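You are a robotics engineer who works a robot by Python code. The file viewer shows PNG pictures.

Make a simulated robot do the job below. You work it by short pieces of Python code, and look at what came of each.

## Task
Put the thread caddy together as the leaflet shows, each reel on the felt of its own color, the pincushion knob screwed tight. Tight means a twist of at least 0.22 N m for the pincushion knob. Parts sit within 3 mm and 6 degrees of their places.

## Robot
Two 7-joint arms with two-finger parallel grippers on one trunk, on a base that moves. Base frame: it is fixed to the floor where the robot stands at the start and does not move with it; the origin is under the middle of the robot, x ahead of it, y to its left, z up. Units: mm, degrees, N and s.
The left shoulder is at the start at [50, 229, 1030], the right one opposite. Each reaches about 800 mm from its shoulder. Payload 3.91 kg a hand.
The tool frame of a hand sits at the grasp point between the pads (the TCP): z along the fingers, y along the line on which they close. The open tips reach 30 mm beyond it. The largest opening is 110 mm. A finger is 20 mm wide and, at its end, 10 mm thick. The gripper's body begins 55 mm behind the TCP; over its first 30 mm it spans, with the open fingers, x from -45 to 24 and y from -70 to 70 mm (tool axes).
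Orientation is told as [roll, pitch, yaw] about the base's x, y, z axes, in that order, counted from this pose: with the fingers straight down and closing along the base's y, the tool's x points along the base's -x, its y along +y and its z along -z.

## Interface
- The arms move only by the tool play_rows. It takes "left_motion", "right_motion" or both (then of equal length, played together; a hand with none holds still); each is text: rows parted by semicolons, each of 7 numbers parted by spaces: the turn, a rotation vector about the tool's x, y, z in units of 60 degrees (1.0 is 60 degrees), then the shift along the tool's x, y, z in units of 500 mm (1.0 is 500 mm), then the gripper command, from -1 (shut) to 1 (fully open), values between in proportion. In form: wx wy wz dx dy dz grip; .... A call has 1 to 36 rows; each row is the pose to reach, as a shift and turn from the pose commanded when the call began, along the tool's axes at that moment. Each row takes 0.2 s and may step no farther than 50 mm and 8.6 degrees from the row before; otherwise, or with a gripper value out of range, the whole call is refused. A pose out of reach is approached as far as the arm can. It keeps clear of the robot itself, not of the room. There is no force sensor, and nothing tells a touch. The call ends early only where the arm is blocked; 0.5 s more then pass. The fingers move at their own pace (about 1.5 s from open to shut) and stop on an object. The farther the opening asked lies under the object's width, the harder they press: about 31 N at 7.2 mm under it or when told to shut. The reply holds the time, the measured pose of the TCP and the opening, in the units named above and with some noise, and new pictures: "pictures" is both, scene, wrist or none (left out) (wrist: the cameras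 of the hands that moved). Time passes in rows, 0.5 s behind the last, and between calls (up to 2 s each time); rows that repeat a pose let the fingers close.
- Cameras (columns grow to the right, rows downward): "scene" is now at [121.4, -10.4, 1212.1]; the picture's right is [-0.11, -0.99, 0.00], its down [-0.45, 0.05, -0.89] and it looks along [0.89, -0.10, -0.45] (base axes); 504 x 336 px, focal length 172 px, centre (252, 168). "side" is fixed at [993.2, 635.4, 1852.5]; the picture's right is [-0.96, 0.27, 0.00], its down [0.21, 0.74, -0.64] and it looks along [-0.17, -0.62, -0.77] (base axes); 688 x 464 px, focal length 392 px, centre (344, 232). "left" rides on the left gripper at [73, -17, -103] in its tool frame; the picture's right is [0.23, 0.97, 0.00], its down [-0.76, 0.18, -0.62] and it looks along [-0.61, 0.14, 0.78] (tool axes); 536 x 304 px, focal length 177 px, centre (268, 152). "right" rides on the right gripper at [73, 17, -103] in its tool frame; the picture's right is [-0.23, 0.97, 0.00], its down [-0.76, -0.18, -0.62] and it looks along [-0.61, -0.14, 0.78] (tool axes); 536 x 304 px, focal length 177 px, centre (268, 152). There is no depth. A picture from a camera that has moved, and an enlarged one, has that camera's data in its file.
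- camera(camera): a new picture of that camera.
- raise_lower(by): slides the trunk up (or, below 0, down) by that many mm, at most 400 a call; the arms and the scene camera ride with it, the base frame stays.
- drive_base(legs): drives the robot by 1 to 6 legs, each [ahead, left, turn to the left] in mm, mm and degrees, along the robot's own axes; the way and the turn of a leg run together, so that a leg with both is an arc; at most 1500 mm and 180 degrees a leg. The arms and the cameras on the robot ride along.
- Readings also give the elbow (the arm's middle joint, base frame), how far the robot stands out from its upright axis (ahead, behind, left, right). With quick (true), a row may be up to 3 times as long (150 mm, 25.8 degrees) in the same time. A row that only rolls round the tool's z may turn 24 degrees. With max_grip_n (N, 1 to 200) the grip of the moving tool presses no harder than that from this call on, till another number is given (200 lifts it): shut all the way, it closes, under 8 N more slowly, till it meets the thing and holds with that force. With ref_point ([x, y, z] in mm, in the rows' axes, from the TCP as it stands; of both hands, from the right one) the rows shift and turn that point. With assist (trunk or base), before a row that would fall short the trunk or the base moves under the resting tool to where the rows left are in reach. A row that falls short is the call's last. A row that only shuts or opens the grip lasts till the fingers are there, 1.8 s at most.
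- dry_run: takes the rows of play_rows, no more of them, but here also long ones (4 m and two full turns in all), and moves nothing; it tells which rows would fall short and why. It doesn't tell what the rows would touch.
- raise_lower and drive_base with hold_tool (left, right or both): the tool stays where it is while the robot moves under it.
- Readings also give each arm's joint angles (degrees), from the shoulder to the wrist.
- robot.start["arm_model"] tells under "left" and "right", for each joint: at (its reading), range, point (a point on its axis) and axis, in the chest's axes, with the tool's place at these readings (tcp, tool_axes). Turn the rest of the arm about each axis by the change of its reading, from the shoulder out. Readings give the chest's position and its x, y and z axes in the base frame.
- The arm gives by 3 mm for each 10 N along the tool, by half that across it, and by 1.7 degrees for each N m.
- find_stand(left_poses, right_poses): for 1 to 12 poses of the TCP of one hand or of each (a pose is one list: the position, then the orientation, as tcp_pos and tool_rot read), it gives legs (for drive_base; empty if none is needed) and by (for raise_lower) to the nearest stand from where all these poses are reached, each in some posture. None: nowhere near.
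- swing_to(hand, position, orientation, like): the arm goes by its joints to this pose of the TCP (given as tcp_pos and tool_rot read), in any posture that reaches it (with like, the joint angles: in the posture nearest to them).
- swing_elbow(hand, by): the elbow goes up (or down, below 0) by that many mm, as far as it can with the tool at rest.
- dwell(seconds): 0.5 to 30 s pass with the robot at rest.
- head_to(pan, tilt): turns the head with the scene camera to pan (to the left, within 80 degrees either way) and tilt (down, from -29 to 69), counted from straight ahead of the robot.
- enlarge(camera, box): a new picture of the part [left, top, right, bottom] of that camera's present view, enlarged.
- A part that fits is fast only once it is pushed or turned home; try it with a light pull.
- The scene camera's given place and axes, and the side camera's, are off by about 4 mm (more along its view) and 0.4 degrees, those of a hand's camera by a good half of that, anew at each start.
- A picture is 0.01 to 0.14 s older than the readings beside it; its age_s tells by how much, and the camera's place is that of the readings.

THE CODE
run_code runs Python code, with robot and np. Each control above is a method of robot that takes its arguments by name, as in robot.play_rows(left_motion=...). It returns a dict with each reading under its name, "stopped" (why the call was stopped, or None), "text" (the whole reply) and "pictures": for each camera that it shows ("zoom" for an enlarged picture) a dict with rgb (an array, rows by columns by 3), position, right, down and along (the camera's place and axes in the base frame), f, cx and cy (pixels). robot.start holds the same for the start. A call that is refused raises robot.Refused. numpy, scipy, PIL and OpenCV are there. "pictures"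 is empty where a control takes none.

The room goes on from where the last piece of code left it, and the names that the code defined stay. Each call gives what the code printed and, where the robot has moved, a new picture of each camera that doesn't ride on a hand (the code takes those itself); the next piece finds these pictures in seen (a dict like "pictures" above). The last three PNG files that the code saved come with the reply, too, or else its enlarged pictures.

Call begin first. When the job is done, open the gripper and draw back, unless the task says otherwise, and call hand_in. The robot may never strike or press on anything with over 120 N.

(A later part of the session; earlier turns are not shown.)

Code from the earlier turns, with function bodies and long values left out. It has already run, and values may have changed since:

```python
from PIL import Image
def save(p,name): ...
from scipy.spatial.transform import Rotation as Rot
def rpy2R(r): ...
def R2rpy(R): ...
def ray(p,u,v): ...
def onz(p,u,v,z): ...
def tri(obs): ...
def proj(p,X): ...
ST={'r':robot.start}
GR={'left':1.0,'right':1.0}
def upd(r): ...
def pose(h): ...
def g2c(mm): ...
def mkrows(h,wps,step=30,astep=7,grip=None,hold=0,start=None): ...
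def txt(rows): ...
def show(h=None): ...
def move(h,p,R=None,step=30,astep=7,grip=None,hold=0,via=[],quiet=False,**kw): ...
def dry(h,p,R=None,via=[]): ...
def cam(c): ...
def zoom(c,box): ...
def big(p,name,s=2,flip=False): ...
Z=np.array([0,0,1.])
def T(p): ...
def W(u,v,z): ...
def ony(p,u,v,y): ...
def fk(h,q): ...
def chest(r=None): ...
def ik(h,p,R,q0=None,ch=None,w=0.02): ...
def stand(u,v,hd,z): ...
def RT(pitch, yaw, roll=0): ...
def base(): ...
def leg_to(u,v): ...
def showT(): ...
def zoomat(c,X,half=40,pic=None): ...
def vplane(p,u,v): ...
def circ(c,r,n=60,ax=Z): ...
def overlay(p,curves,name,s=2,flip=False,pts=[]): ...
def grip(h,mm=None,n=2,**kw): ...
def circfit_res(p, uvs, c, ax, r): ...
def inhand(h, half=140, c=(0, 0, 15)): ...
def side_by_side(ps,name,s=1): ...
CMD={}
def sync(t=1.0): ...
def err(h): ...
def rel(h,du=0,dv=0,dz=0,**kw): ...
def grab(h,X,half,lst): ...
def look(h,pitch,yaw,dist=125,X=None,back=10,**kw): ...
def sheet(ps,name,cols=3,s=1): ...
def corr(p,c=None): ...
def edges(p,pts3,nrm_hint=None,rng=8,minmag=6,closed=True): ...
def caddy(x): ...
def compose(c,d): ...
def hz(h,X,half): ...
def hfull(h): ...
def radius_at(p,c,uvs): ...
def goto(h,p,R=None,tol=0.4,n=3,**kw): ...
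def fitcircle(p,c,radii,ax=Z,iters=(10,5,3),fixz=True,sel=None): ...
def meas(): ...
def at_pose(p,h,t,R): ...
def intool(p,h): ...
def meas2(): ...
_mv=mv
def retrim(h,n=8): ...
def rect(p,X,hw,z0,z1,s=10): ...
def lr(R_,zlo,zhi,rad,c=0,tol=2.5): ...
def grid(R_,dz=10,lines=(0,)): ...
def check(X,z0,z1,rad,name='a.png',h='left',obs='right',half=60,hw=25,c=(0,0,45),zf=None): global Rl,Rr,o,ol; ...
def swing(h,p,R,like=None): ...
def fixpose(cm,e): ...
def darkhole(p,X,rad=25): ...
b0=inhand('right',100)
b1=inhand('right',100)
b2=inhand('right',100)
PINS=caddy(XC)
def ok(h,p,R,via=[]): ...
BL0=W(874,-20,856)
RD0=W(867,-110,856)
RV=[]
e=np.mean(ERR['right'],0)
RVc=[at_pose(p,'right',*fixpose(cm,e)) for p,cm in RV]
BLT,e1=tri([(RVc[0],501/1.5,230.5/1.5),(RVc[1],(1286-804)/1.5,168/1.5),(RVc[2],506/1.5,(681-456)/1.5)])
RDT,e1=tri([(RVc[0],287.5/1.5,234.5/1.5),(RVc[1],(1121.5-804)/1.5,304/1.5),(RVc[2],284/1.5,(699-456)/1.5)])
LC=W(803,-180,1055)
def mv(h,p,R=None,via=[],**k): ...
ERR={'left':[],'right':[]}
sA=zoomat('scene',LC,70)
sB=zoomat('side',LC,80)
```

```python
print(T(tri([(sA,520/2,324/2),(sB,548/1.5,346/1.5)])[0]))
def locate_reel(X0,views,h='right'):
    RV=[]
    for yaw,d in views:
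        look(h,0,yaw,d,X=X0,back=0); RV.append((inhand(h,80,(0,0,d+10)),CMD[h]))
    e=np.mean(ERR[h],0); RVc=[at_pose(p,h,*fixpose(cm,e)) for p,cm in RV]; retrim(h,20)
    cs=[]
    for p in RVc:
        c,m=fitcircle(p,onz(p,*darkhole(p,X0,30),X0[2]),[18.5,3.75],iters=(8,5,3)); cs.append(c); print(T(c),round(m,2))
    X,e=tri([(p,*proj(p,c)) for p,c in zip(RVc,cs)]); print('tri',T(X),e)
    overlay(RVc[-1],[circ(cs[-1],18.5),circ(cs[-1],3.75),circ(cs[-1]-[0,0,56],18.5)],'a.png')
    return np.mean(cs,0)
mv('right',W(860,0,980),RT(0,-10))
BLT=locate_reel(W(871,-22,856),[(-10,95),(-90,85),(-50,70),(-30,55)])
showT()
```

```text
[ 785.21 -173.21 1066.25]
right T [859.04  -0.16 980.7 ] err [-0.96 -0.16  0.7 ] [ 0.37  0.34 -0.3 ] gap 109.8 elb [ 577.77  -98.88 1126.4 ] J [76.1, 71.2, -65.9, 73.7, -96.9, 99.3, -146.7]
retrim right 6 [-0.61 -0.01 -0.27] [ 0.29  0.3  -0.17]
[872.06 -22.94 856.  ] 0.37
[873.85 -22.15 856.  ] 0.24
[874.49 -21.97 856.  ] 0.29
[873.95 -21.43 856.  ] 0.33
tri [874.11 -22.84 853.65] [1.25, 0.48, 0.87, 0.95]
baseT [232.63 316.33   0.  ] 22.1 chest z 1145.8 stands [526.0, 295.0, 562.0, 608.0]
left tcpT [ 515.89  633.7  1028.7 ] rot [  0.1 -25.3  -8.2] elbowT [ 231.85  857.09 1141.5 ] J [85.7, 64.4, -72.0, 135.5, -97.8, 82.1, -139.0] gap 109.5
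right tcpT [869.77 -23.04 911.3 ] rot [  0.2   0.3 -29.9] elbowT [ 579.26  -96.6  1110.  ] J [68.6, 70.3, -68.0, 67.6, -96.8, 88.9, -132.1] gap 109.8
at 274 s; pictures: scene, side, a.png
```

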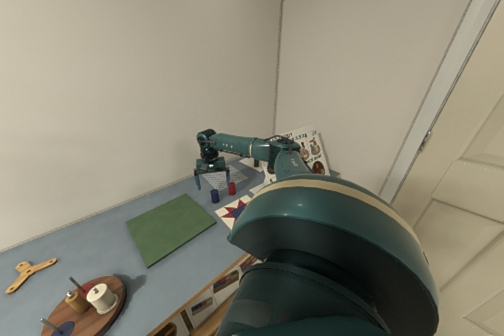

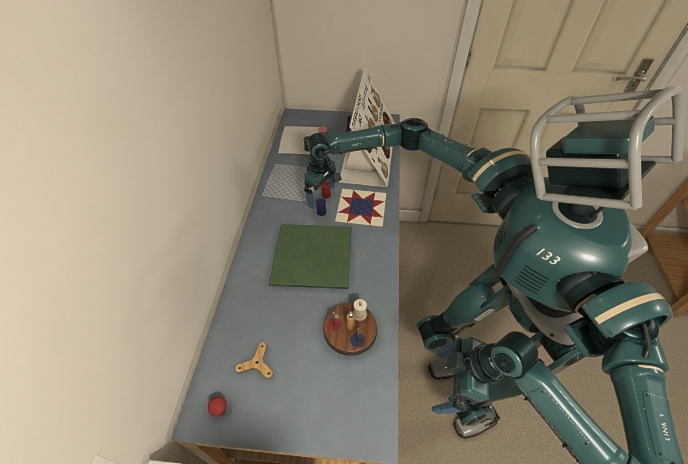

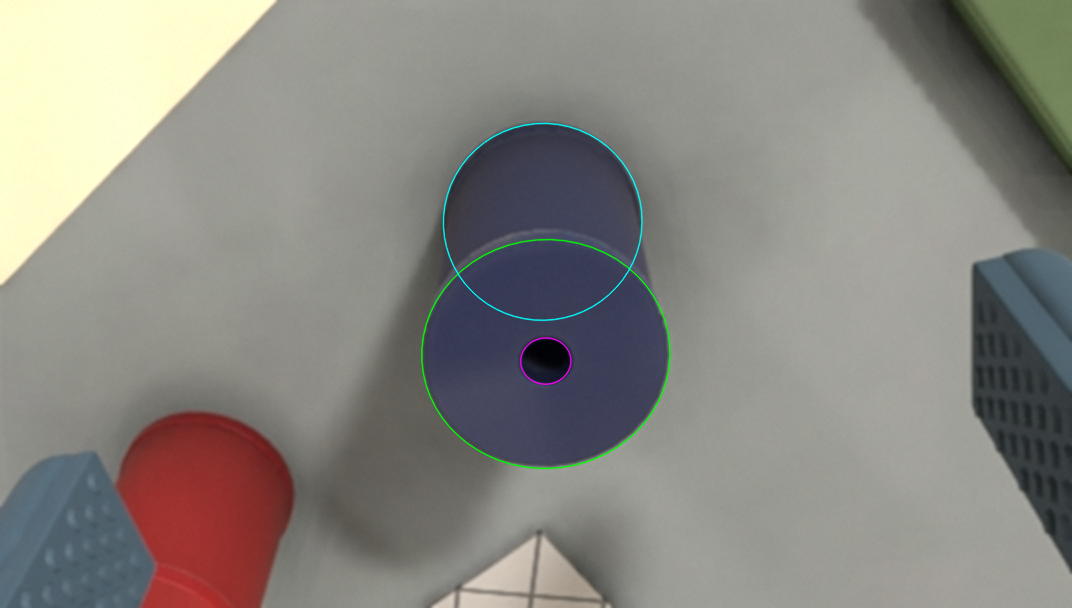

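```python
def pick_reel(X,yaw,h='right'):
    global b0,b1,b2
    mv(h,X+[0,0,45],RT(0,yaw),grip=g2c(56),hold=4,quiet=True)
    mv(h,X+[0,0,-6],RT(0,yaw),step=8)
    b0=inhand(h,100)
    z=intool(b0,h); c,m=fitcircle(z,np.array([0,0,-6.]),[18.5,3.75],iters=(10,5,3)); print('top in tool',c,m)
    assert np.linalg.norm(c[:2])<3.5
    if abs(c[1])>0.7 or abs(c[0])>1.5:
        mv(h,CMD[h][0]+CMD[h][1]@np.array([c[0]*0.7,c[1],0]),quiet=True)
    grip(h,None,n=3,max_grip_n=20)
    b1=inhand(h,100)
    rel(h,dz=6,step=3,hold=3,quiet=True)
    r=upd(robot.dwell(seconds=2)); print(r[h+'_finger_gap'])
    b2=inhand(h,100)
    z=intool(b2,h); c,m=fitcircle(z,np.array([0,0,-6.]),[18.5,3.75],iters=(10,5,3)); print('top in tool',c,m)
    sheet([b0,b1,b2],'a.png',cols=2,s=1.5)
pick_reel(W(874,-21.7,856),-30)
```

```text
right T [872.82 -22.63 848.2 ] err [-1.18 -0.93 -1.8 ] [-0.22  0.01  0.1 ] gap 56.3 elb [ 582.03  -84.2  1091.1 ] J [63.7, 67.4, -71.8, 63.4, -96.2, 80.1, -133.1]
top in tool [-2.76 -0.38 -6.  ] 0.49398874536878146
right gap 34.4 T [874.5  -24.24 848.7 ] [ -0.2  -0.1 -29.8]
34.4
top in tool [ 0.53 -0.15 -6.  ] 0.4742490786654576
at 283 s; pictures: scene, side, a.png
```

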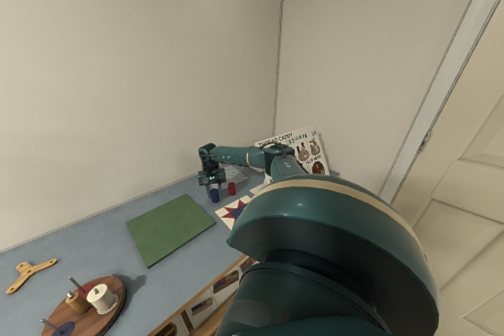

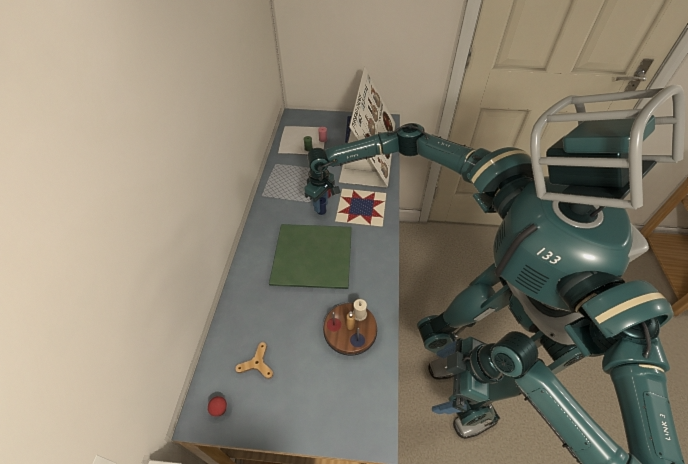

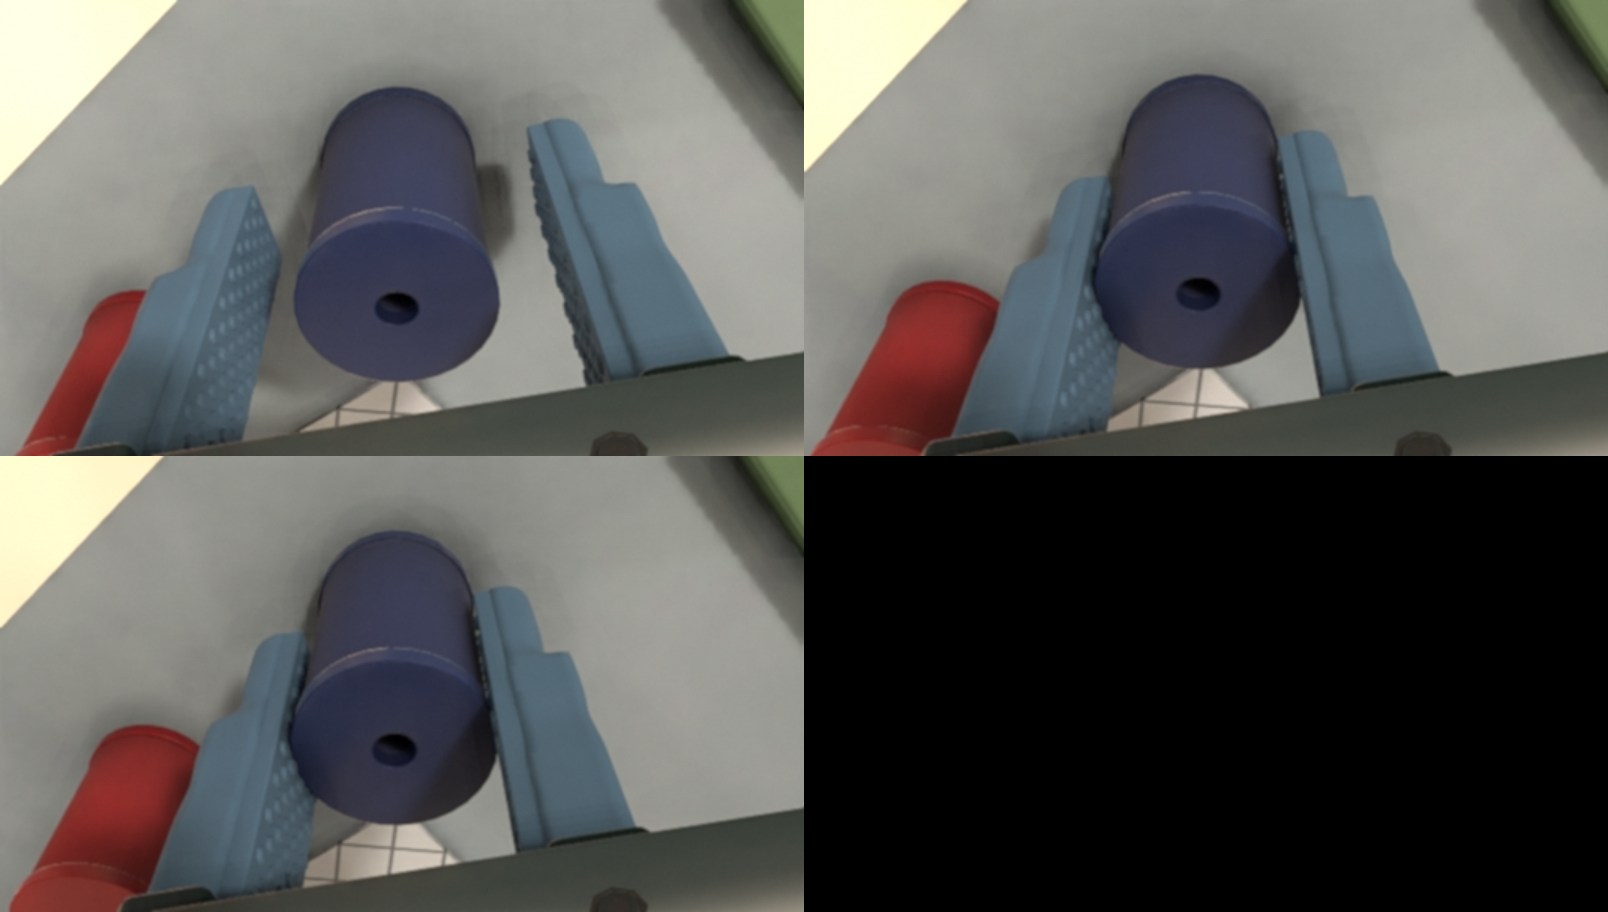

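```python
r=upd(robot.head_to(pan=-5,tilt=45))
mv('right',W(800,250,972),RT(0,-30),via=[(np.r_[CMD['right'][0][:2],900],RT(0,-30)),(W(850,80,950),RT(0,-30))],step=18,quiet=True)
ERR['right']=[]
mv('right',W(740,400,972),RT(0,-30),step=15)
mv('right',np.r_[PINS[1,:2],968],RT(0,-30),step=12)
mv('right',np.r_[PINS[1,:2],960],RT(0,-30),step=5)
mv('right',np.r_[PINS[1,:2],956],RT(0,-30),step=5)
retrim('right')
mv('right',np.r_[PINS[1,:2],955],RT(0,-30),step=5)
def check3(X,z0,z1,rad,h='right',hw=30,s=8,c=(0,0,45)):
    global RS
    Xm=np.r_[X[:2],(z0+z1)/2]
    pa=zoomat('scene',Xm,42); pb=zoomat('side',Xm,57); pc=at_pose(inhand(h,100,c),h,*CMD[h])
    RS=[rect(p,X,hw,z0,z1,s) for p in (pa,pb,pc)]
    Image.fromarray(np.hstack([grid(R_,lines=(-rad,0,rad)) for R_ in RS])).save('a.png')
    print([T(R_['rt'])[:2] for R_ in RS])
check3(PINS[1],815,940,18.5)
```

```text
right T [738.52 399.92 969.5 ] err [-1.48 -0.08 -2.5 ] [-0.27 -0.07  0.2 ] gap 34.4 elb [ 670.72  114.87 1103.9 ] J [79.5, 27.0, -72.9, 88.1, -100.1, 102.0, -69.5]
right T [704.59 473.46 965.5 ] err [-2.96 -0.01 -2.5 ] [-0.36 -0.02  0.2 ] gap 34.4 elb [ 664.79  182.03 1101.7 ] J [80.4, 14.6, -75.0, 80.9, -101.4, 101.1, -64.0]
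right T [706.07 475.2  959.  ] err [-1.49  1.73 -1.  ] [-0.22  0.01  0.2 ] gap 34.4 elb [ 663.72  180.34 1099.3 ] J [79.8, 14.8, -75.3, 81.1, -101.9, 100.4, -64.2]
right T [706.55 472.82 954.4 ] err [-1.01 -0.66 -1.6 ] [-0.22  0.01  0.2 ] gap 34.4 elb [ 663.16  182.38 1099.8 ] J [79.4, 14.8, -75.6, 81.0, -102.1, 100.0, -64.2]
retrim right 4 [-1.73  0.24 -1.9 ] [-0.27 -0.02  0.2 ]
right T [707.71 471.44 955.5 ] err [ 0.16 -2.03  0.5 ] [ 0.1   0.17 -0.4 ] gap 34.4 elb [ 664.78  177.54 1098.6 ] J [79.4, 15.2, -75.3, 81.1, -102.0, 99.8, -64.1]
[array([ 0.31, -0.95]), array([-1.  , -0.01]), array([-0.69, -0.73])]
at 296 s; pictures: scene, side, a.png
```

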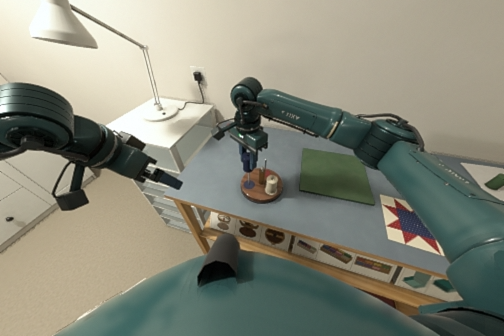

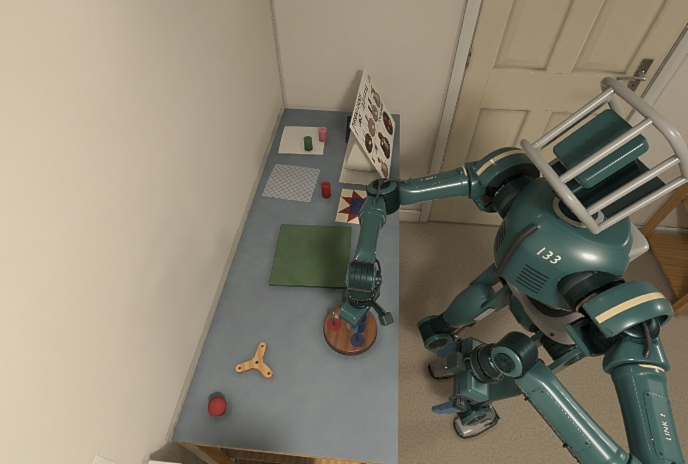

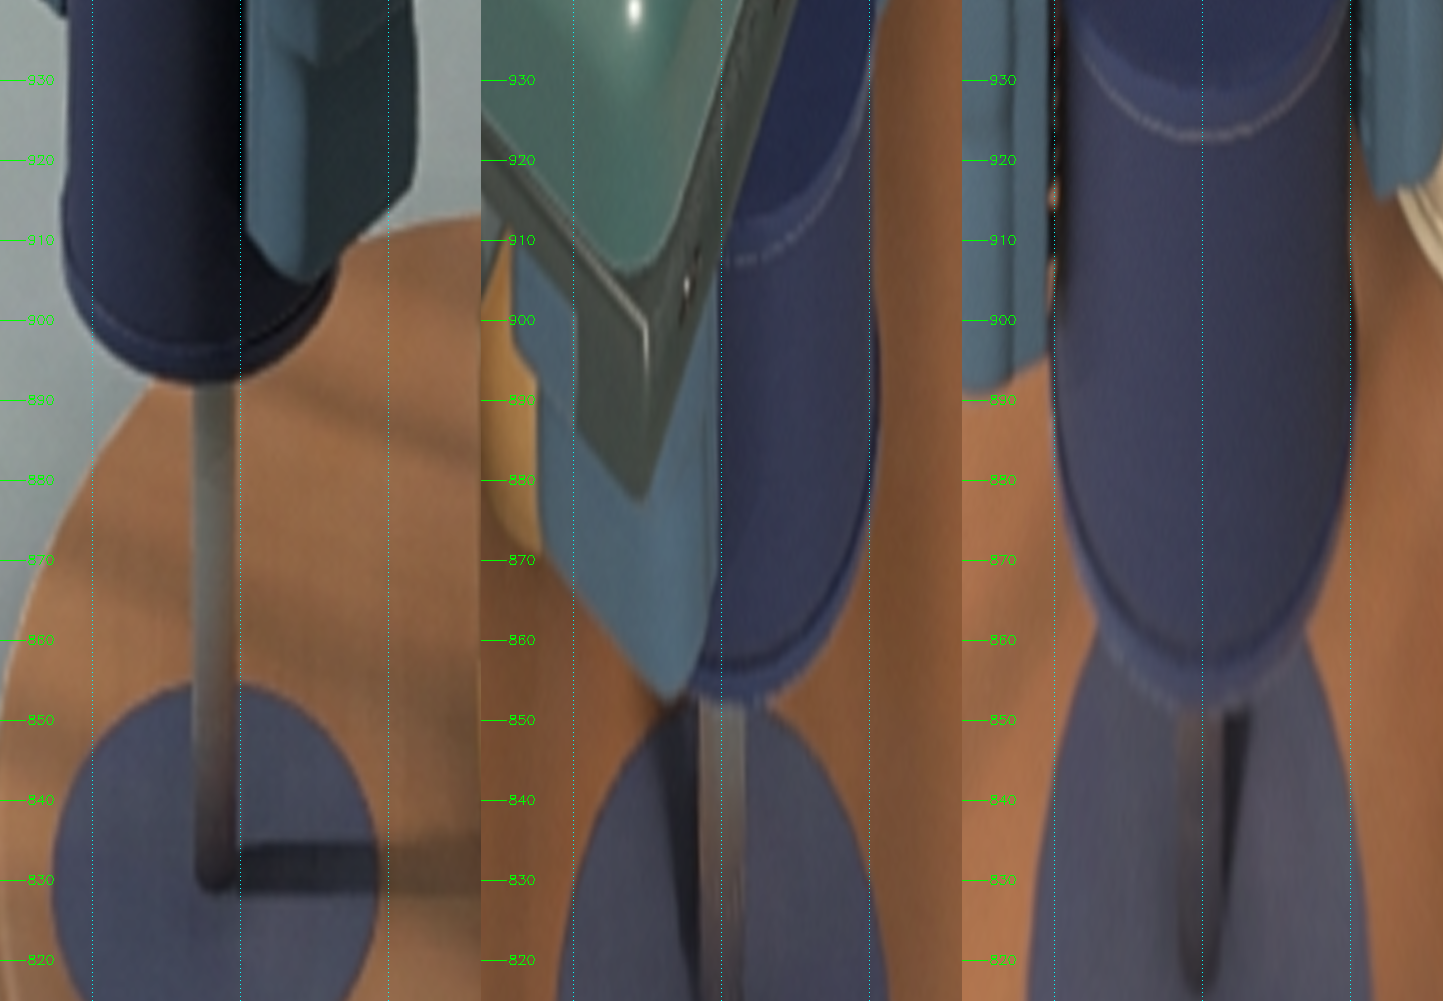

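```python
rel('right',du=1.1,dv=-0.4,dz=-3,step=2)
rel('right',dz=-17,step=2)
check3(PINS[1],815,940,18.5)
b3=inhand('right',100); sheet([b2,b3],'b.png',cols=2)
```

```text
right T [709.46 472.75 952.7 ] err [ 0.81 -0.33  0.7 ] [ 0.1   0.17 -0.4 ] gap 34.4 elb [ 665.04  176.57 1100.4 ] J [79.2, 15.2, -75.4, 80.7, -102.2, 99.5, -64.4]
right T [709.22 472.55 934.5 ] err [ 0.56 -0.53 -0.5 ] [ 0.05  0.09 -0.3 ] gap 34.4 elb [ 660.35  175.96 1090.6 ] J [77.8, 15.1, -76.5, 80.4, -103.4, 97.9, -64.7]
[array([ 0.31, -0.95]), array([-1.  , -0.01]), array([-0.69, -0.72])]
at 298 s; pictures: scene, side, a.png, b.png
```

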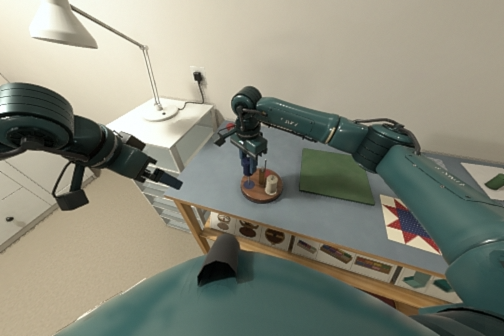

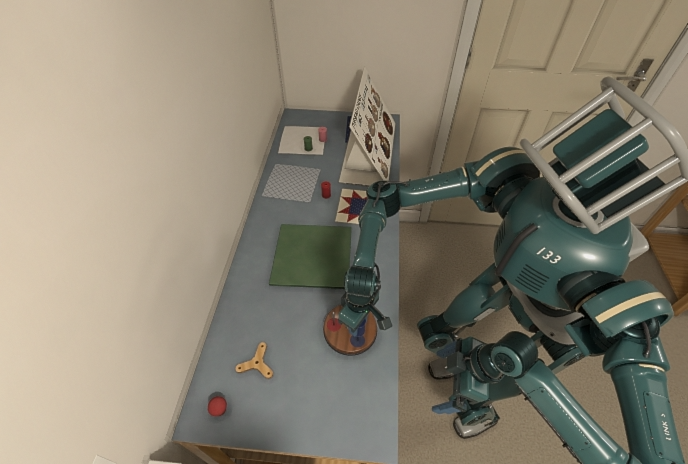

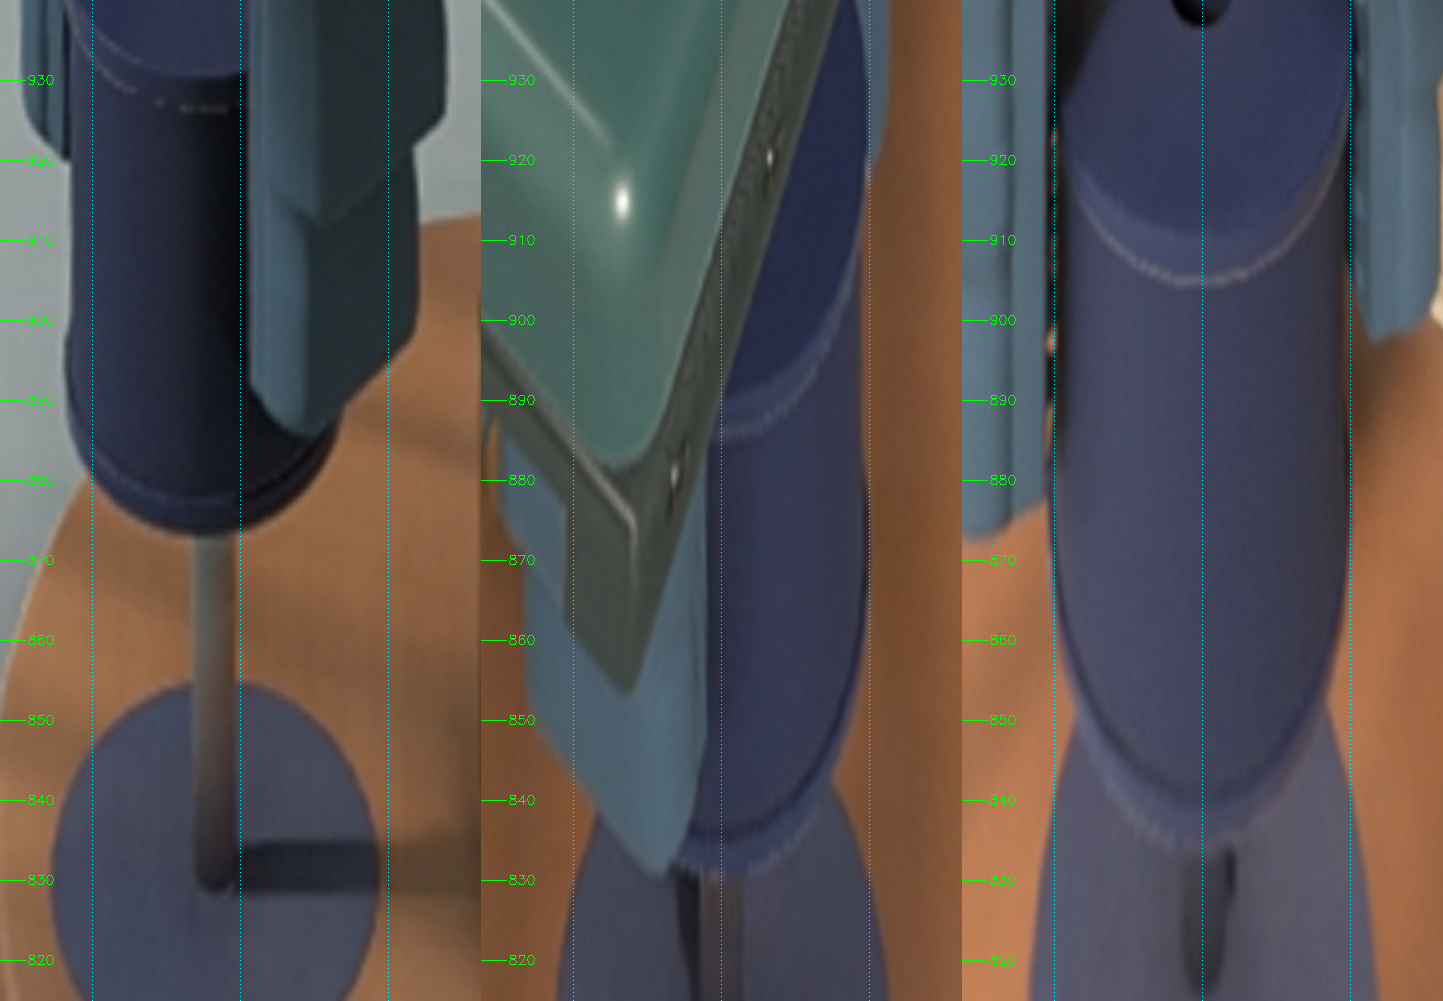

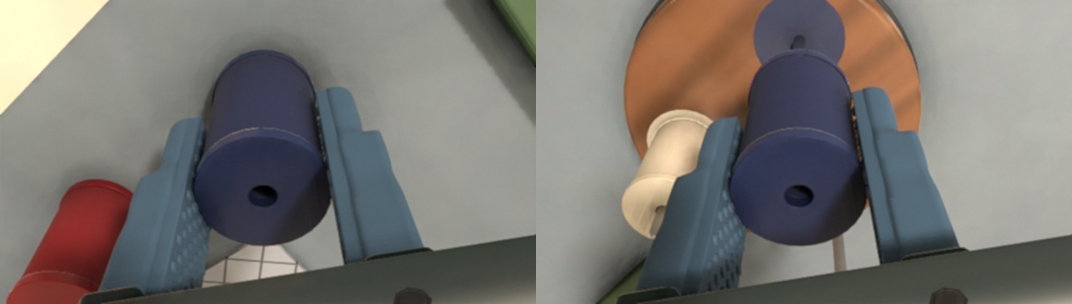

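```python
def finish_reel(zf,h='right'):
    global b3
    z=CMD[h][0][2]
    rel(h,dz=(zf+4-z)/2,step=4,quiet=True); print(err(h)[0]); assert err(h)[0][2]<3
    rel(h,dz=(zf+4-z)/2,step=4,quiet=True); print(err(h)[0]); assert err(h)[0][2]<3
    rel(h,dz=-4.5,step=1.2,hold=2)
    b3=inhand(h,100)
    grip(h,48,n=3)
    rel(h,dz=95,step=12)
finish_reel(871.4)
b4=inhand('right',100,(0,0,100))
sheet([b3,b4],'b.png',cols=2)
check3(PINS[1],800,920,18.5)
```

```text
[ 0.94 -0.38 -0.5 ]
[ 0.59 -1.16 -1.1 ]
right T [708.94 472.44 873.4 ] err [ 0.28 -0.63  2.5 ] [-0.09  0.05 -0.4 ] gap 34.4 elb [ 654.21  176.09 1060.4 ] J [72.7, 14.8, -80.1, 78.1, -107.5, 91.7, -66.0]
right gap 48.7 T [707.84 473.63 870.1 ] [ -0.1   0.  -30.4]
right T [708.95 472.12 965.5 ] err [ 0.29 -0.95 -0.4 ] [-0.05 -0.09 -0.4 ] gap 48.7 elb [ 666.1   177.72 1106.1 ] J [81.0, 15.0, -75.6, 80.7, -100.8, 100.4, -64.0]
[array([ 0.31, -0.95]), array([-1.  , -0.01]), array([-0.69, -0.72])]
at 306 s; pictures: scene, side, b.png, a.png
```

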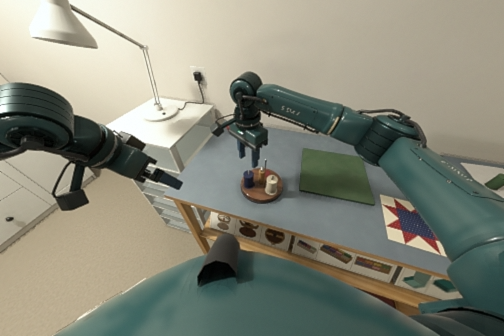

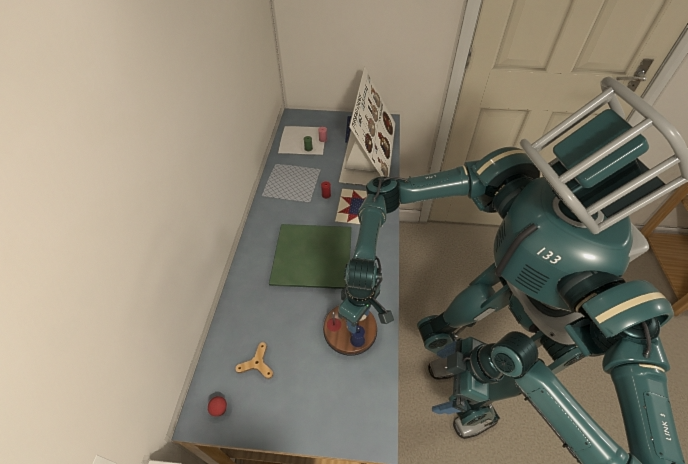

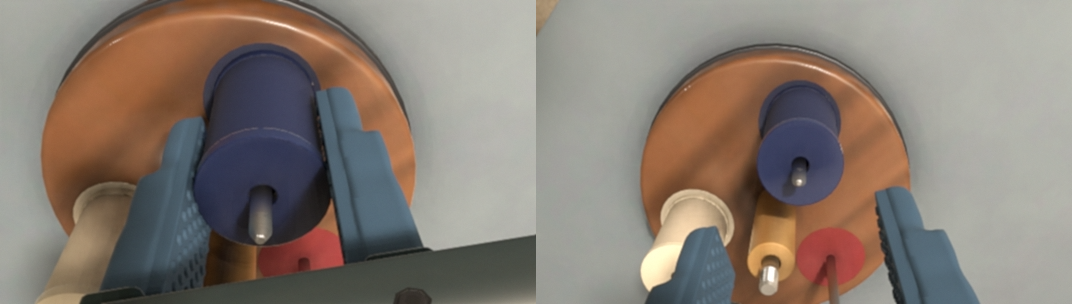

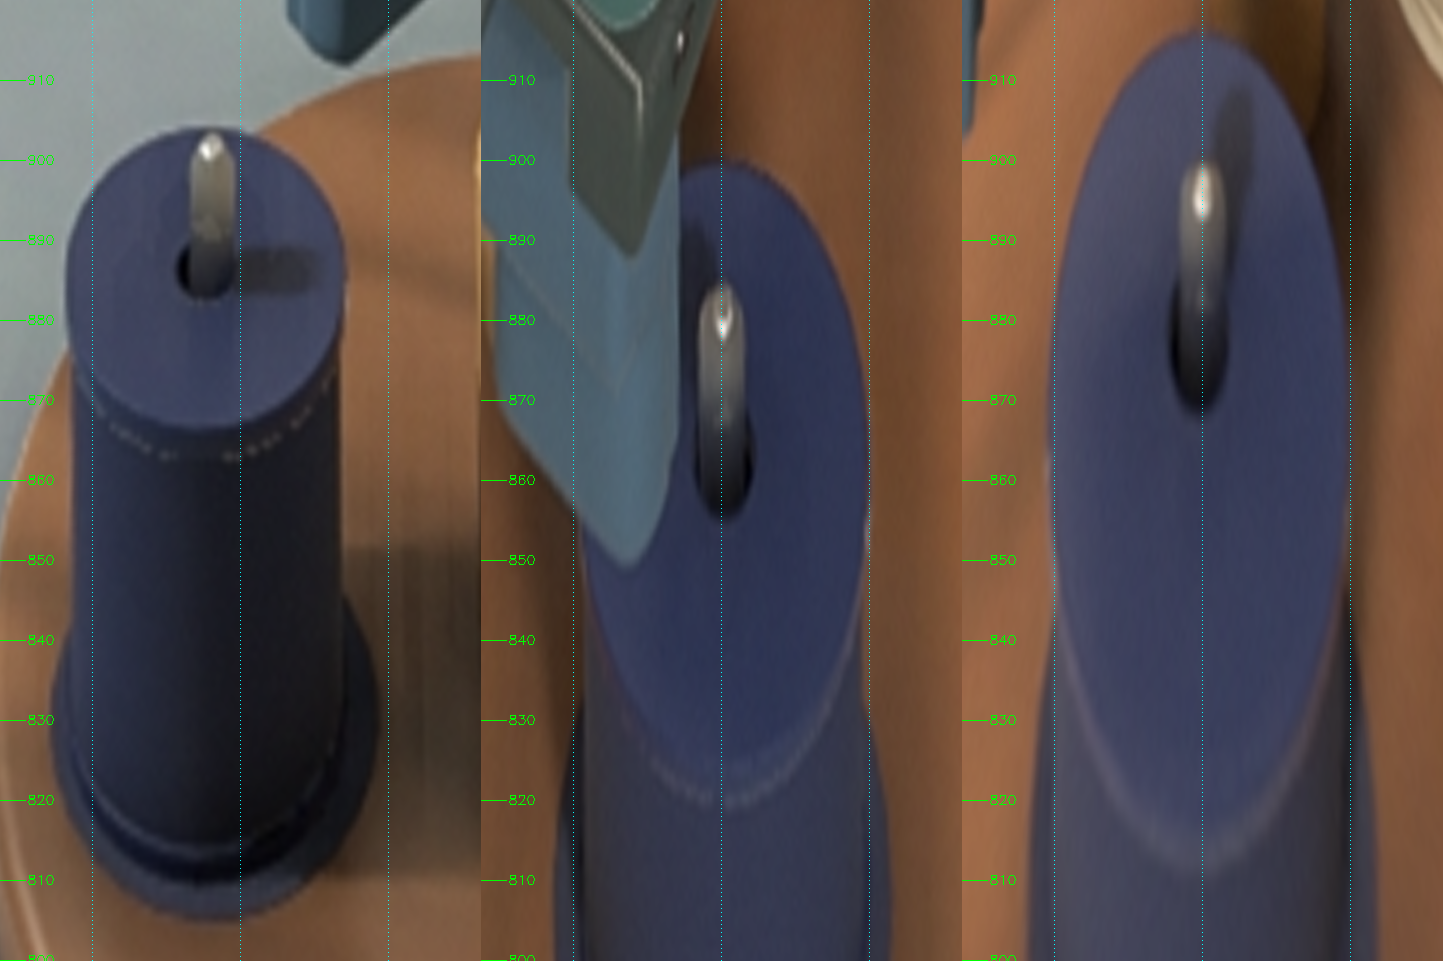

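```python
mv('right',W(865,-20,960),RT(0,-90),via=[(W(780,300,985),RT(0,-45))],step=30)
r=upd(robot.swing_elbow(hand='right',by=100)); showT()
LC=W(785,-175,1060)
def clear(h,X,p=None,R=None):
    if p is None: c,C=chest(); pts=fk(h,ST['r'][h+'_joint angles'])[2]@C.T+c
    else: q,e,pts=ik(h,p,R)
    a,b=pts[3],pts[5]; t=np.clip((X-a)@(b-a)/((b-a)@(b-a)),0,1); return round(float(np.linalg.norm(a+t*(b-a)-X)),1),T(a)
print(clear('right',LC),clear('right',LC,W(871,-112,850),RT(0,-90)),clear('right',LC,W(871,-112,900),RT(0,-90)))
```

```text
right T [864.96 -21.66 960.6 ] err [-0.04 -1.66  0.6 ] [ 0.1 -0.1 -0.2] gap 48.7 elb [ 577.45 -101.99 1121.7 ] J [73.1, 71.5, -65.9, 70.1, -97.6, 95.7, -70.8]
baseT [232.63 316.33   0.  ] 22.1 chest z 1147.5 stands [528.0, 295.0, 562.0, 600.0]
left tcpT [ 515.89  633.7  1028.8 ] rot [  0.1 -25.4  -8.2] elbowT [ 228.31  856.28 1140.  ] J [85.3, 64.5, -72.2, 135.6, -98.3, 81.8, -139.0] gap 109.5
right tcpT [864.99 -21.43 960.6 ] rot [  0.1   0.1 -90.2] elbowT [ 577.45 -101.99 1121.7 ] J [73.1, 71.5, -65.9, 70.2, -97.7, 95.7, -70.8] gap 48.7
(148.8, array([ 576.  , -100.97, 1121.65])) (67.6, array([ 575.6 ,  -96.33, 1093.62])) (74.4, array([ 571.17, -103.9 , 1110.38]))
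at 313 s; pictures: scene, side
```

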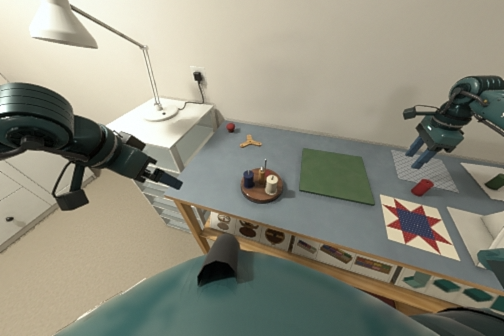

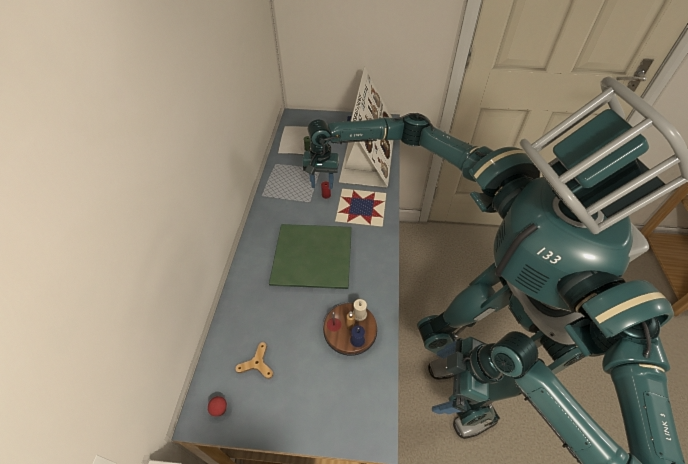

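```python
print(r['text'][-600:])
r=upd(robot.swing_elbow(hand='right',by=40)); print(r['text'][:150],T(np.array(r['right_elbow'])),r['right_joint angles'])
print(clear('right',LC,W(871,-112,850),RT(0,-90)),clear('right',LC,W(871,-112,850),RT(-15,-90)))
```

```text
29.0]
left_finger_gap: 109.5
left_joint angles: [85.3, 64.5, -72.2, 135.6, -98.3, 81.8, -139.0]
left_elbow: [517.5, 719.4, 1140.0]
right_tcp_pos: [801.0, -327.2, 960.6]
right_tool_rot: [0.1, 0.1, -111.0]
right_finger_gap: 48.7
right_joint angles: [73.1, 71.5, -65.9, 70.2, -97.7, 95.7, -70.8]
right_elbow: [503.6, -300.4, 1121.7]
trunk travel left (down, up): [-365.0, 138.0]
robot x, y, heading: [329.8, 213.1, 1.3]
stands out: [528.0, 295.0, 562.0, 600.0]
chest position: [328.7, 214.7, 1147.5]
chest axes: [[0.9998, 0.021, 0.0], [-0.021, 0.9998, 0.0], [0.0, 0.0, 1.0]]
head pan, tilt: [-4.9, 45.0]
time_s: 314.1
left_tcp_pos: [707.3, 409.2, 1028.8]
left_tool_rot: [0.1, -25.4, -29.0]
left_finger_gap: 109.5
left_joint angles: [85.3, 64.5, -72.2, 13 [ 577.45 -101.99 1121.7 ] [73.1, 71.5, -65.9, 70.2, -97.7, 95.7, -70.8]
(67.6, array([ 575.6 ,  -96.33, 1093.62])) (102.6, array([ 578.5 ,  -93.98, 1095.62]))
at 314 s; pictures: scene, side
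```

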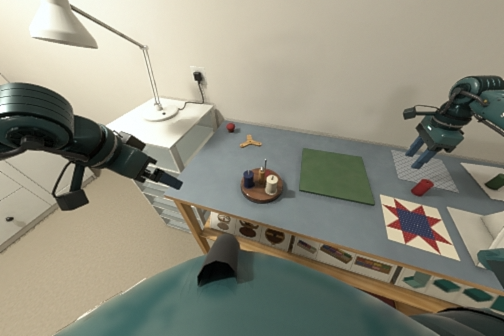

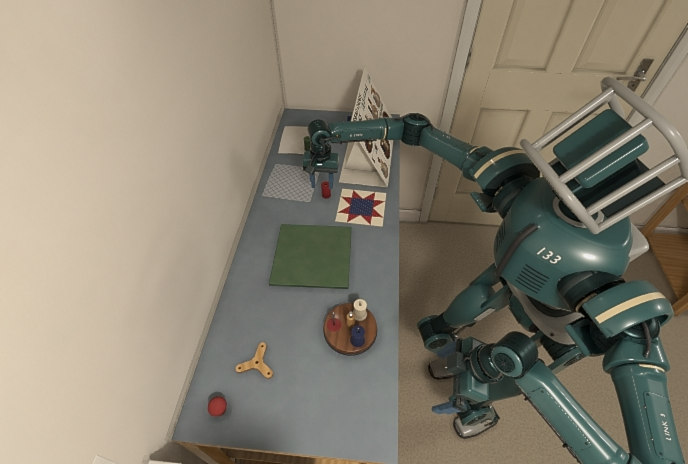

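```python
def locate_reel(X0,views,h='right'):
    RV=[]
    for pitch,yaw,d in views:
        look(h,pitch,yaw,d,X=X0,back=0); RV.append((inhand(h,80,(0,0,d+10)),CMD[h])); print('clear',clear(h,LC)[0])
    e=np.mean(ERR[h],0); RVc=[at_pose(p,h,*fixpose(cm,e)) for p,cm in RV]; retrim(h,20)
    cs=[]
    for p in RVc:
        c,m=fitcircle(p,onz(p,*darkhole(p,X0,30),X0[2]),[18.5,3.75],iters=(8,5,3)); cs.append(c); print(T(c),round(m,2))
    X,e=tri([(p,*proj(p,c)) for p,c in zip(RVc,cs)]); print('tri',T(X),e)
    overlay(RVc[-1],[circ(cs[-1],18.5),circ(cs[-1],3.75),circ(cs[-1]-[0,0,56],18.5)],'a.png')
    return np.mean(cs,0)
ERR['right']=ERR['right'][-1:]
GR['right']=g2c(60)
RDT=locate_reel(W(870,-112,856),[(-25,-90,110),(-15,-70,90),(-15,-90,70),(-15,-90,55)])
showT()
```

```text
clear 161.4
clear 128.9
clear 121.1
clear 114.8
retrim right 5 [-0.98 -0.66 -0.85] [ 0.09 -0.11 -0.17]
[ 866.99 -110.71  856.  ] 0.69
[ 866.24 -110.8   856.  ] 0.42
[ 867.15 -112.2   856.  ] 0.33
[ 867.48 -111.99  856.  ] 0.44
tri [ 866.81 -113.81  853.1 ] [0.29, 0.78, 0.53, 0.55]
baseT [232.63 316.33   0.  ] 22.1 chest z 1147.5 stands [512.0, 295.0, 562.0, 656.0]
left tcpT [ 515.86  633.79 1028.8 ] rot [  0.1 -25.4  -8.2] elbowT [ 228.31  856.28 1140.  ] J [85.3, 64.5, -72.2, 135.6, -98.3, 81.8, -139.0] gap 109.5
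right tcpT [869.03 -97.99 907.8 ] rot [  0.1 -14.9 -90.3] elbowT [ 570.05 -100.52 1115.  ] J [68.9, 71.9, -71.3, 64.8, -109.7, 89.6, -75.2] gap 59.8
at 318 s; pictures: scene, side, a.png
```

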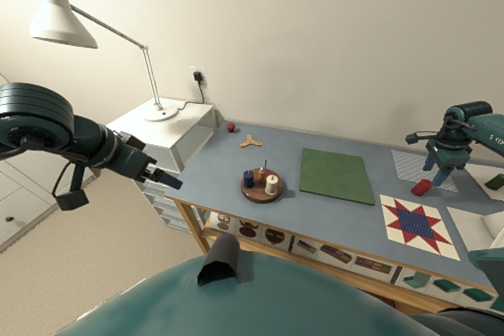

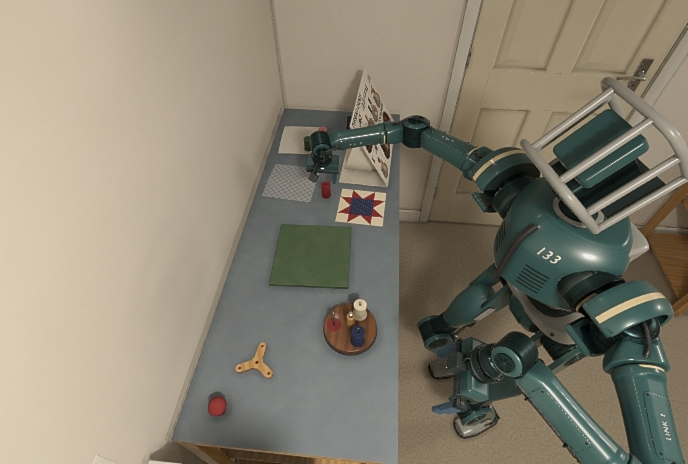

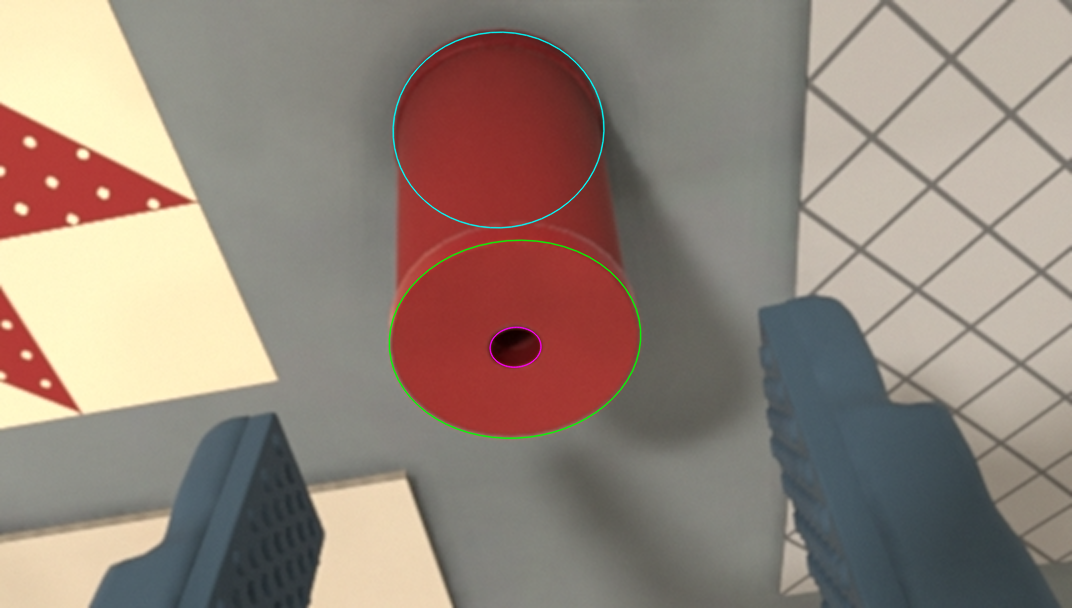

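```python
X=W(867.3,-112.3,856); Rg=RT(-15,-90); G=X-18*Z-12*Rg[:,2]
mv('right',G-Rg[:,2]*45,Rg,quiet=True); mv('right',G,Rg,step=8); print(clear('right',LC))
b0=inhand('right',100)
z=at_pose(b0,'right',*CMD['right']); c,m=fitcircle(z,X,[18.5,3.75],iters=(10,5,3)); print('top off',T(c-X),m)
assert np.linalg.norm(c-X)<3.5
d=c-X; mv('right',G+W(T(d)[0],0.5*T(d)[1],0),quiet=True)
grip('right',None,n=3,max_grip_n=20); GZr=pose('right')[0][2]
b1=inhand('right',100)
rel('right',dz=6,step=3,hold=3,quiet=True)
r=upd(robot.dwell(seconds=2)); print(r['right_finger_gap'])
b2=inhand('right',100)
sheet([b0,b1,b2],'a.png',cols=2,s=1.5)
```

```text
right T [ 866.55 -110.59  848.9 ] err [-0.75 -1.4  -0.69] [ 0.1 -0.  -0.3] gap 59.8 elb [ 574.71  -99.29 1094.  ] J [62.5, 69.9, -72.7, 60.0, -108.4, 81.1, -76.1]
(103.3, array([ 574.84,  -97.64, 1095.27]))
top off [-0.4  -0.73  0.  ] 0.2930523703039263
right gap 35.2 T [ 866.78 -110.07  849.4 ] [ -0.3 -14.9 -90.1]
35.2
at 326 s; pictures: scene, side, a.png
```

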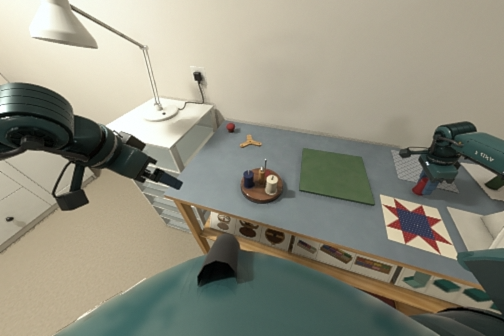

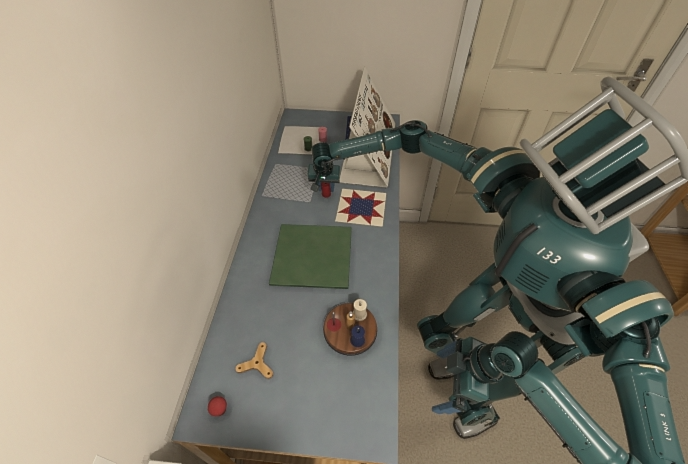

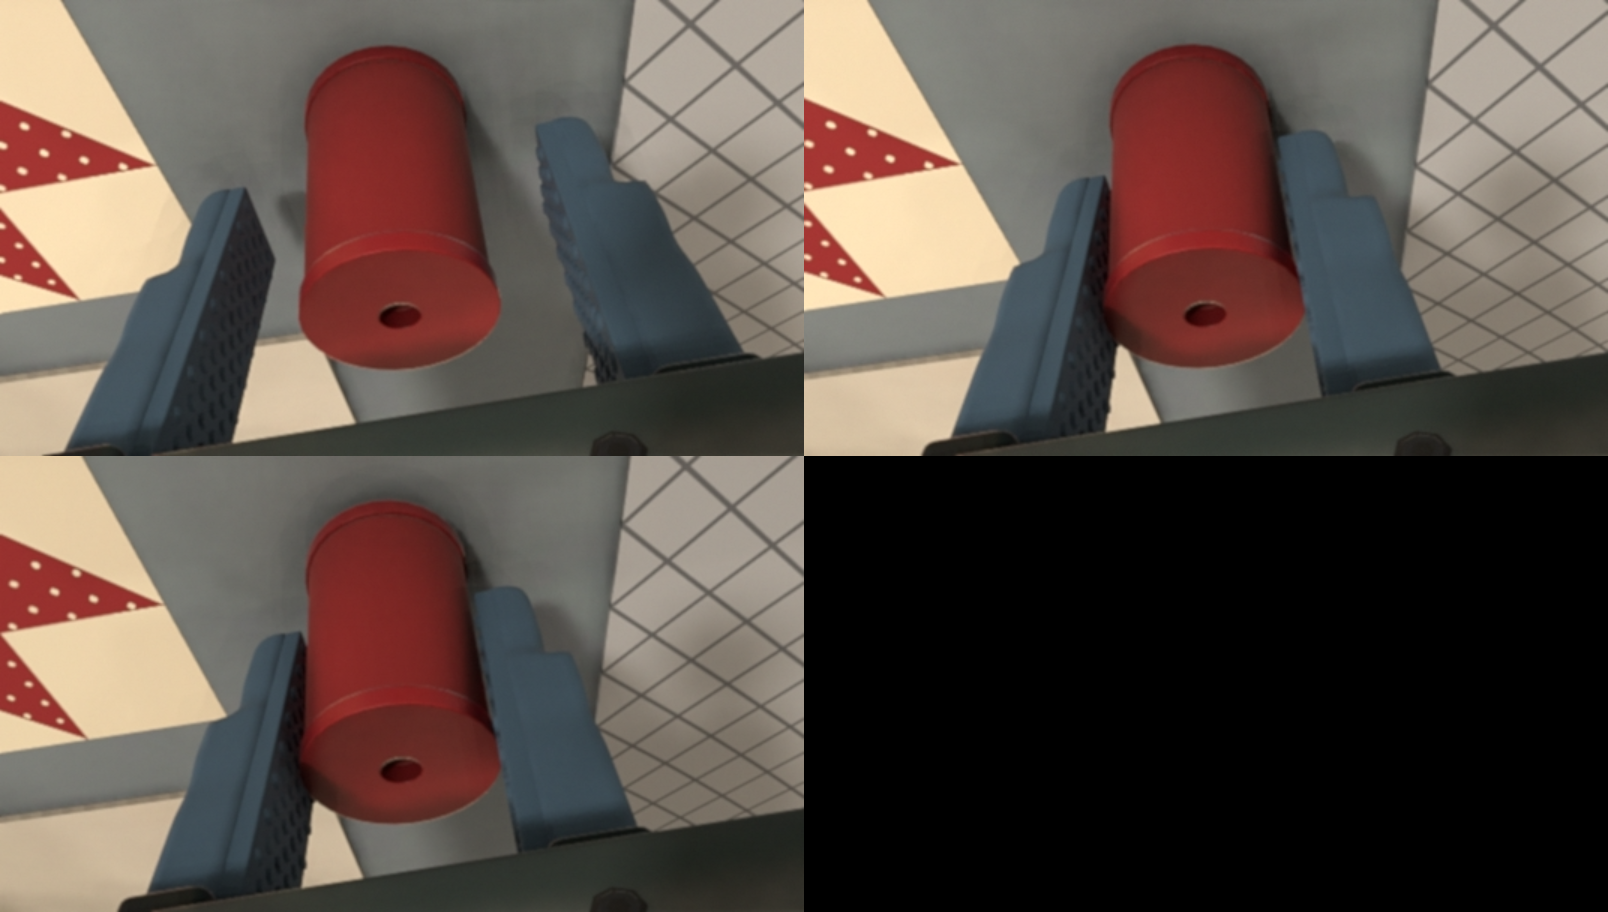

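```python
mv('right',W(855,0,857),Rg,step=12)
b3=inhand('right',100)
mv('right',W(830,180,868),RT(-15,-40),via=[(W(855,10,868),Rg)],step=15,astep=5)
mv('right',W(830,200,868),RT(-15,15),step=15,astep=5)
r=upd(robot.dwell(seconds=2)); print(r['right_finger_gap'])
b4=inhand('right',100)
sheet([b2,b3,b4],'a.png',cols=2,s=1.5)
```

```text
right T [854.58  -0.25 857.3 ] err [-0.42 -0.25  0.3 ] [-0.1   0.39 -0.3 ] gap 35.2 elb [ 592.19  -83.34 1091.5 ] J [63.9, 65.8, -72.5, 74.7, -111.2, 88.9, -58.8]
right T [830.56 179.86 868.8 ] err [ 0.56 -0.14  0.8 ] [-0.15  0.12  0.05] gap 35.2 elb [ 619.96  -34.5  1084.1 ] J [68.3, 55.3, -77.7, 93.2, -117.3, 87.8, -80.1]
right T [828.71 199.38 868.  ] err [-1.29 -0.62  0.  ] [-0.03  0.1   0.  ] gap 35.2 elb [ 609.6   -58.22 1090.3 ] J [68.3, 60.1, -79.1, 97.0, -112.4, 72.8, -134.2]
35.2
at 337 s; pictures: scene, side, a.png
```

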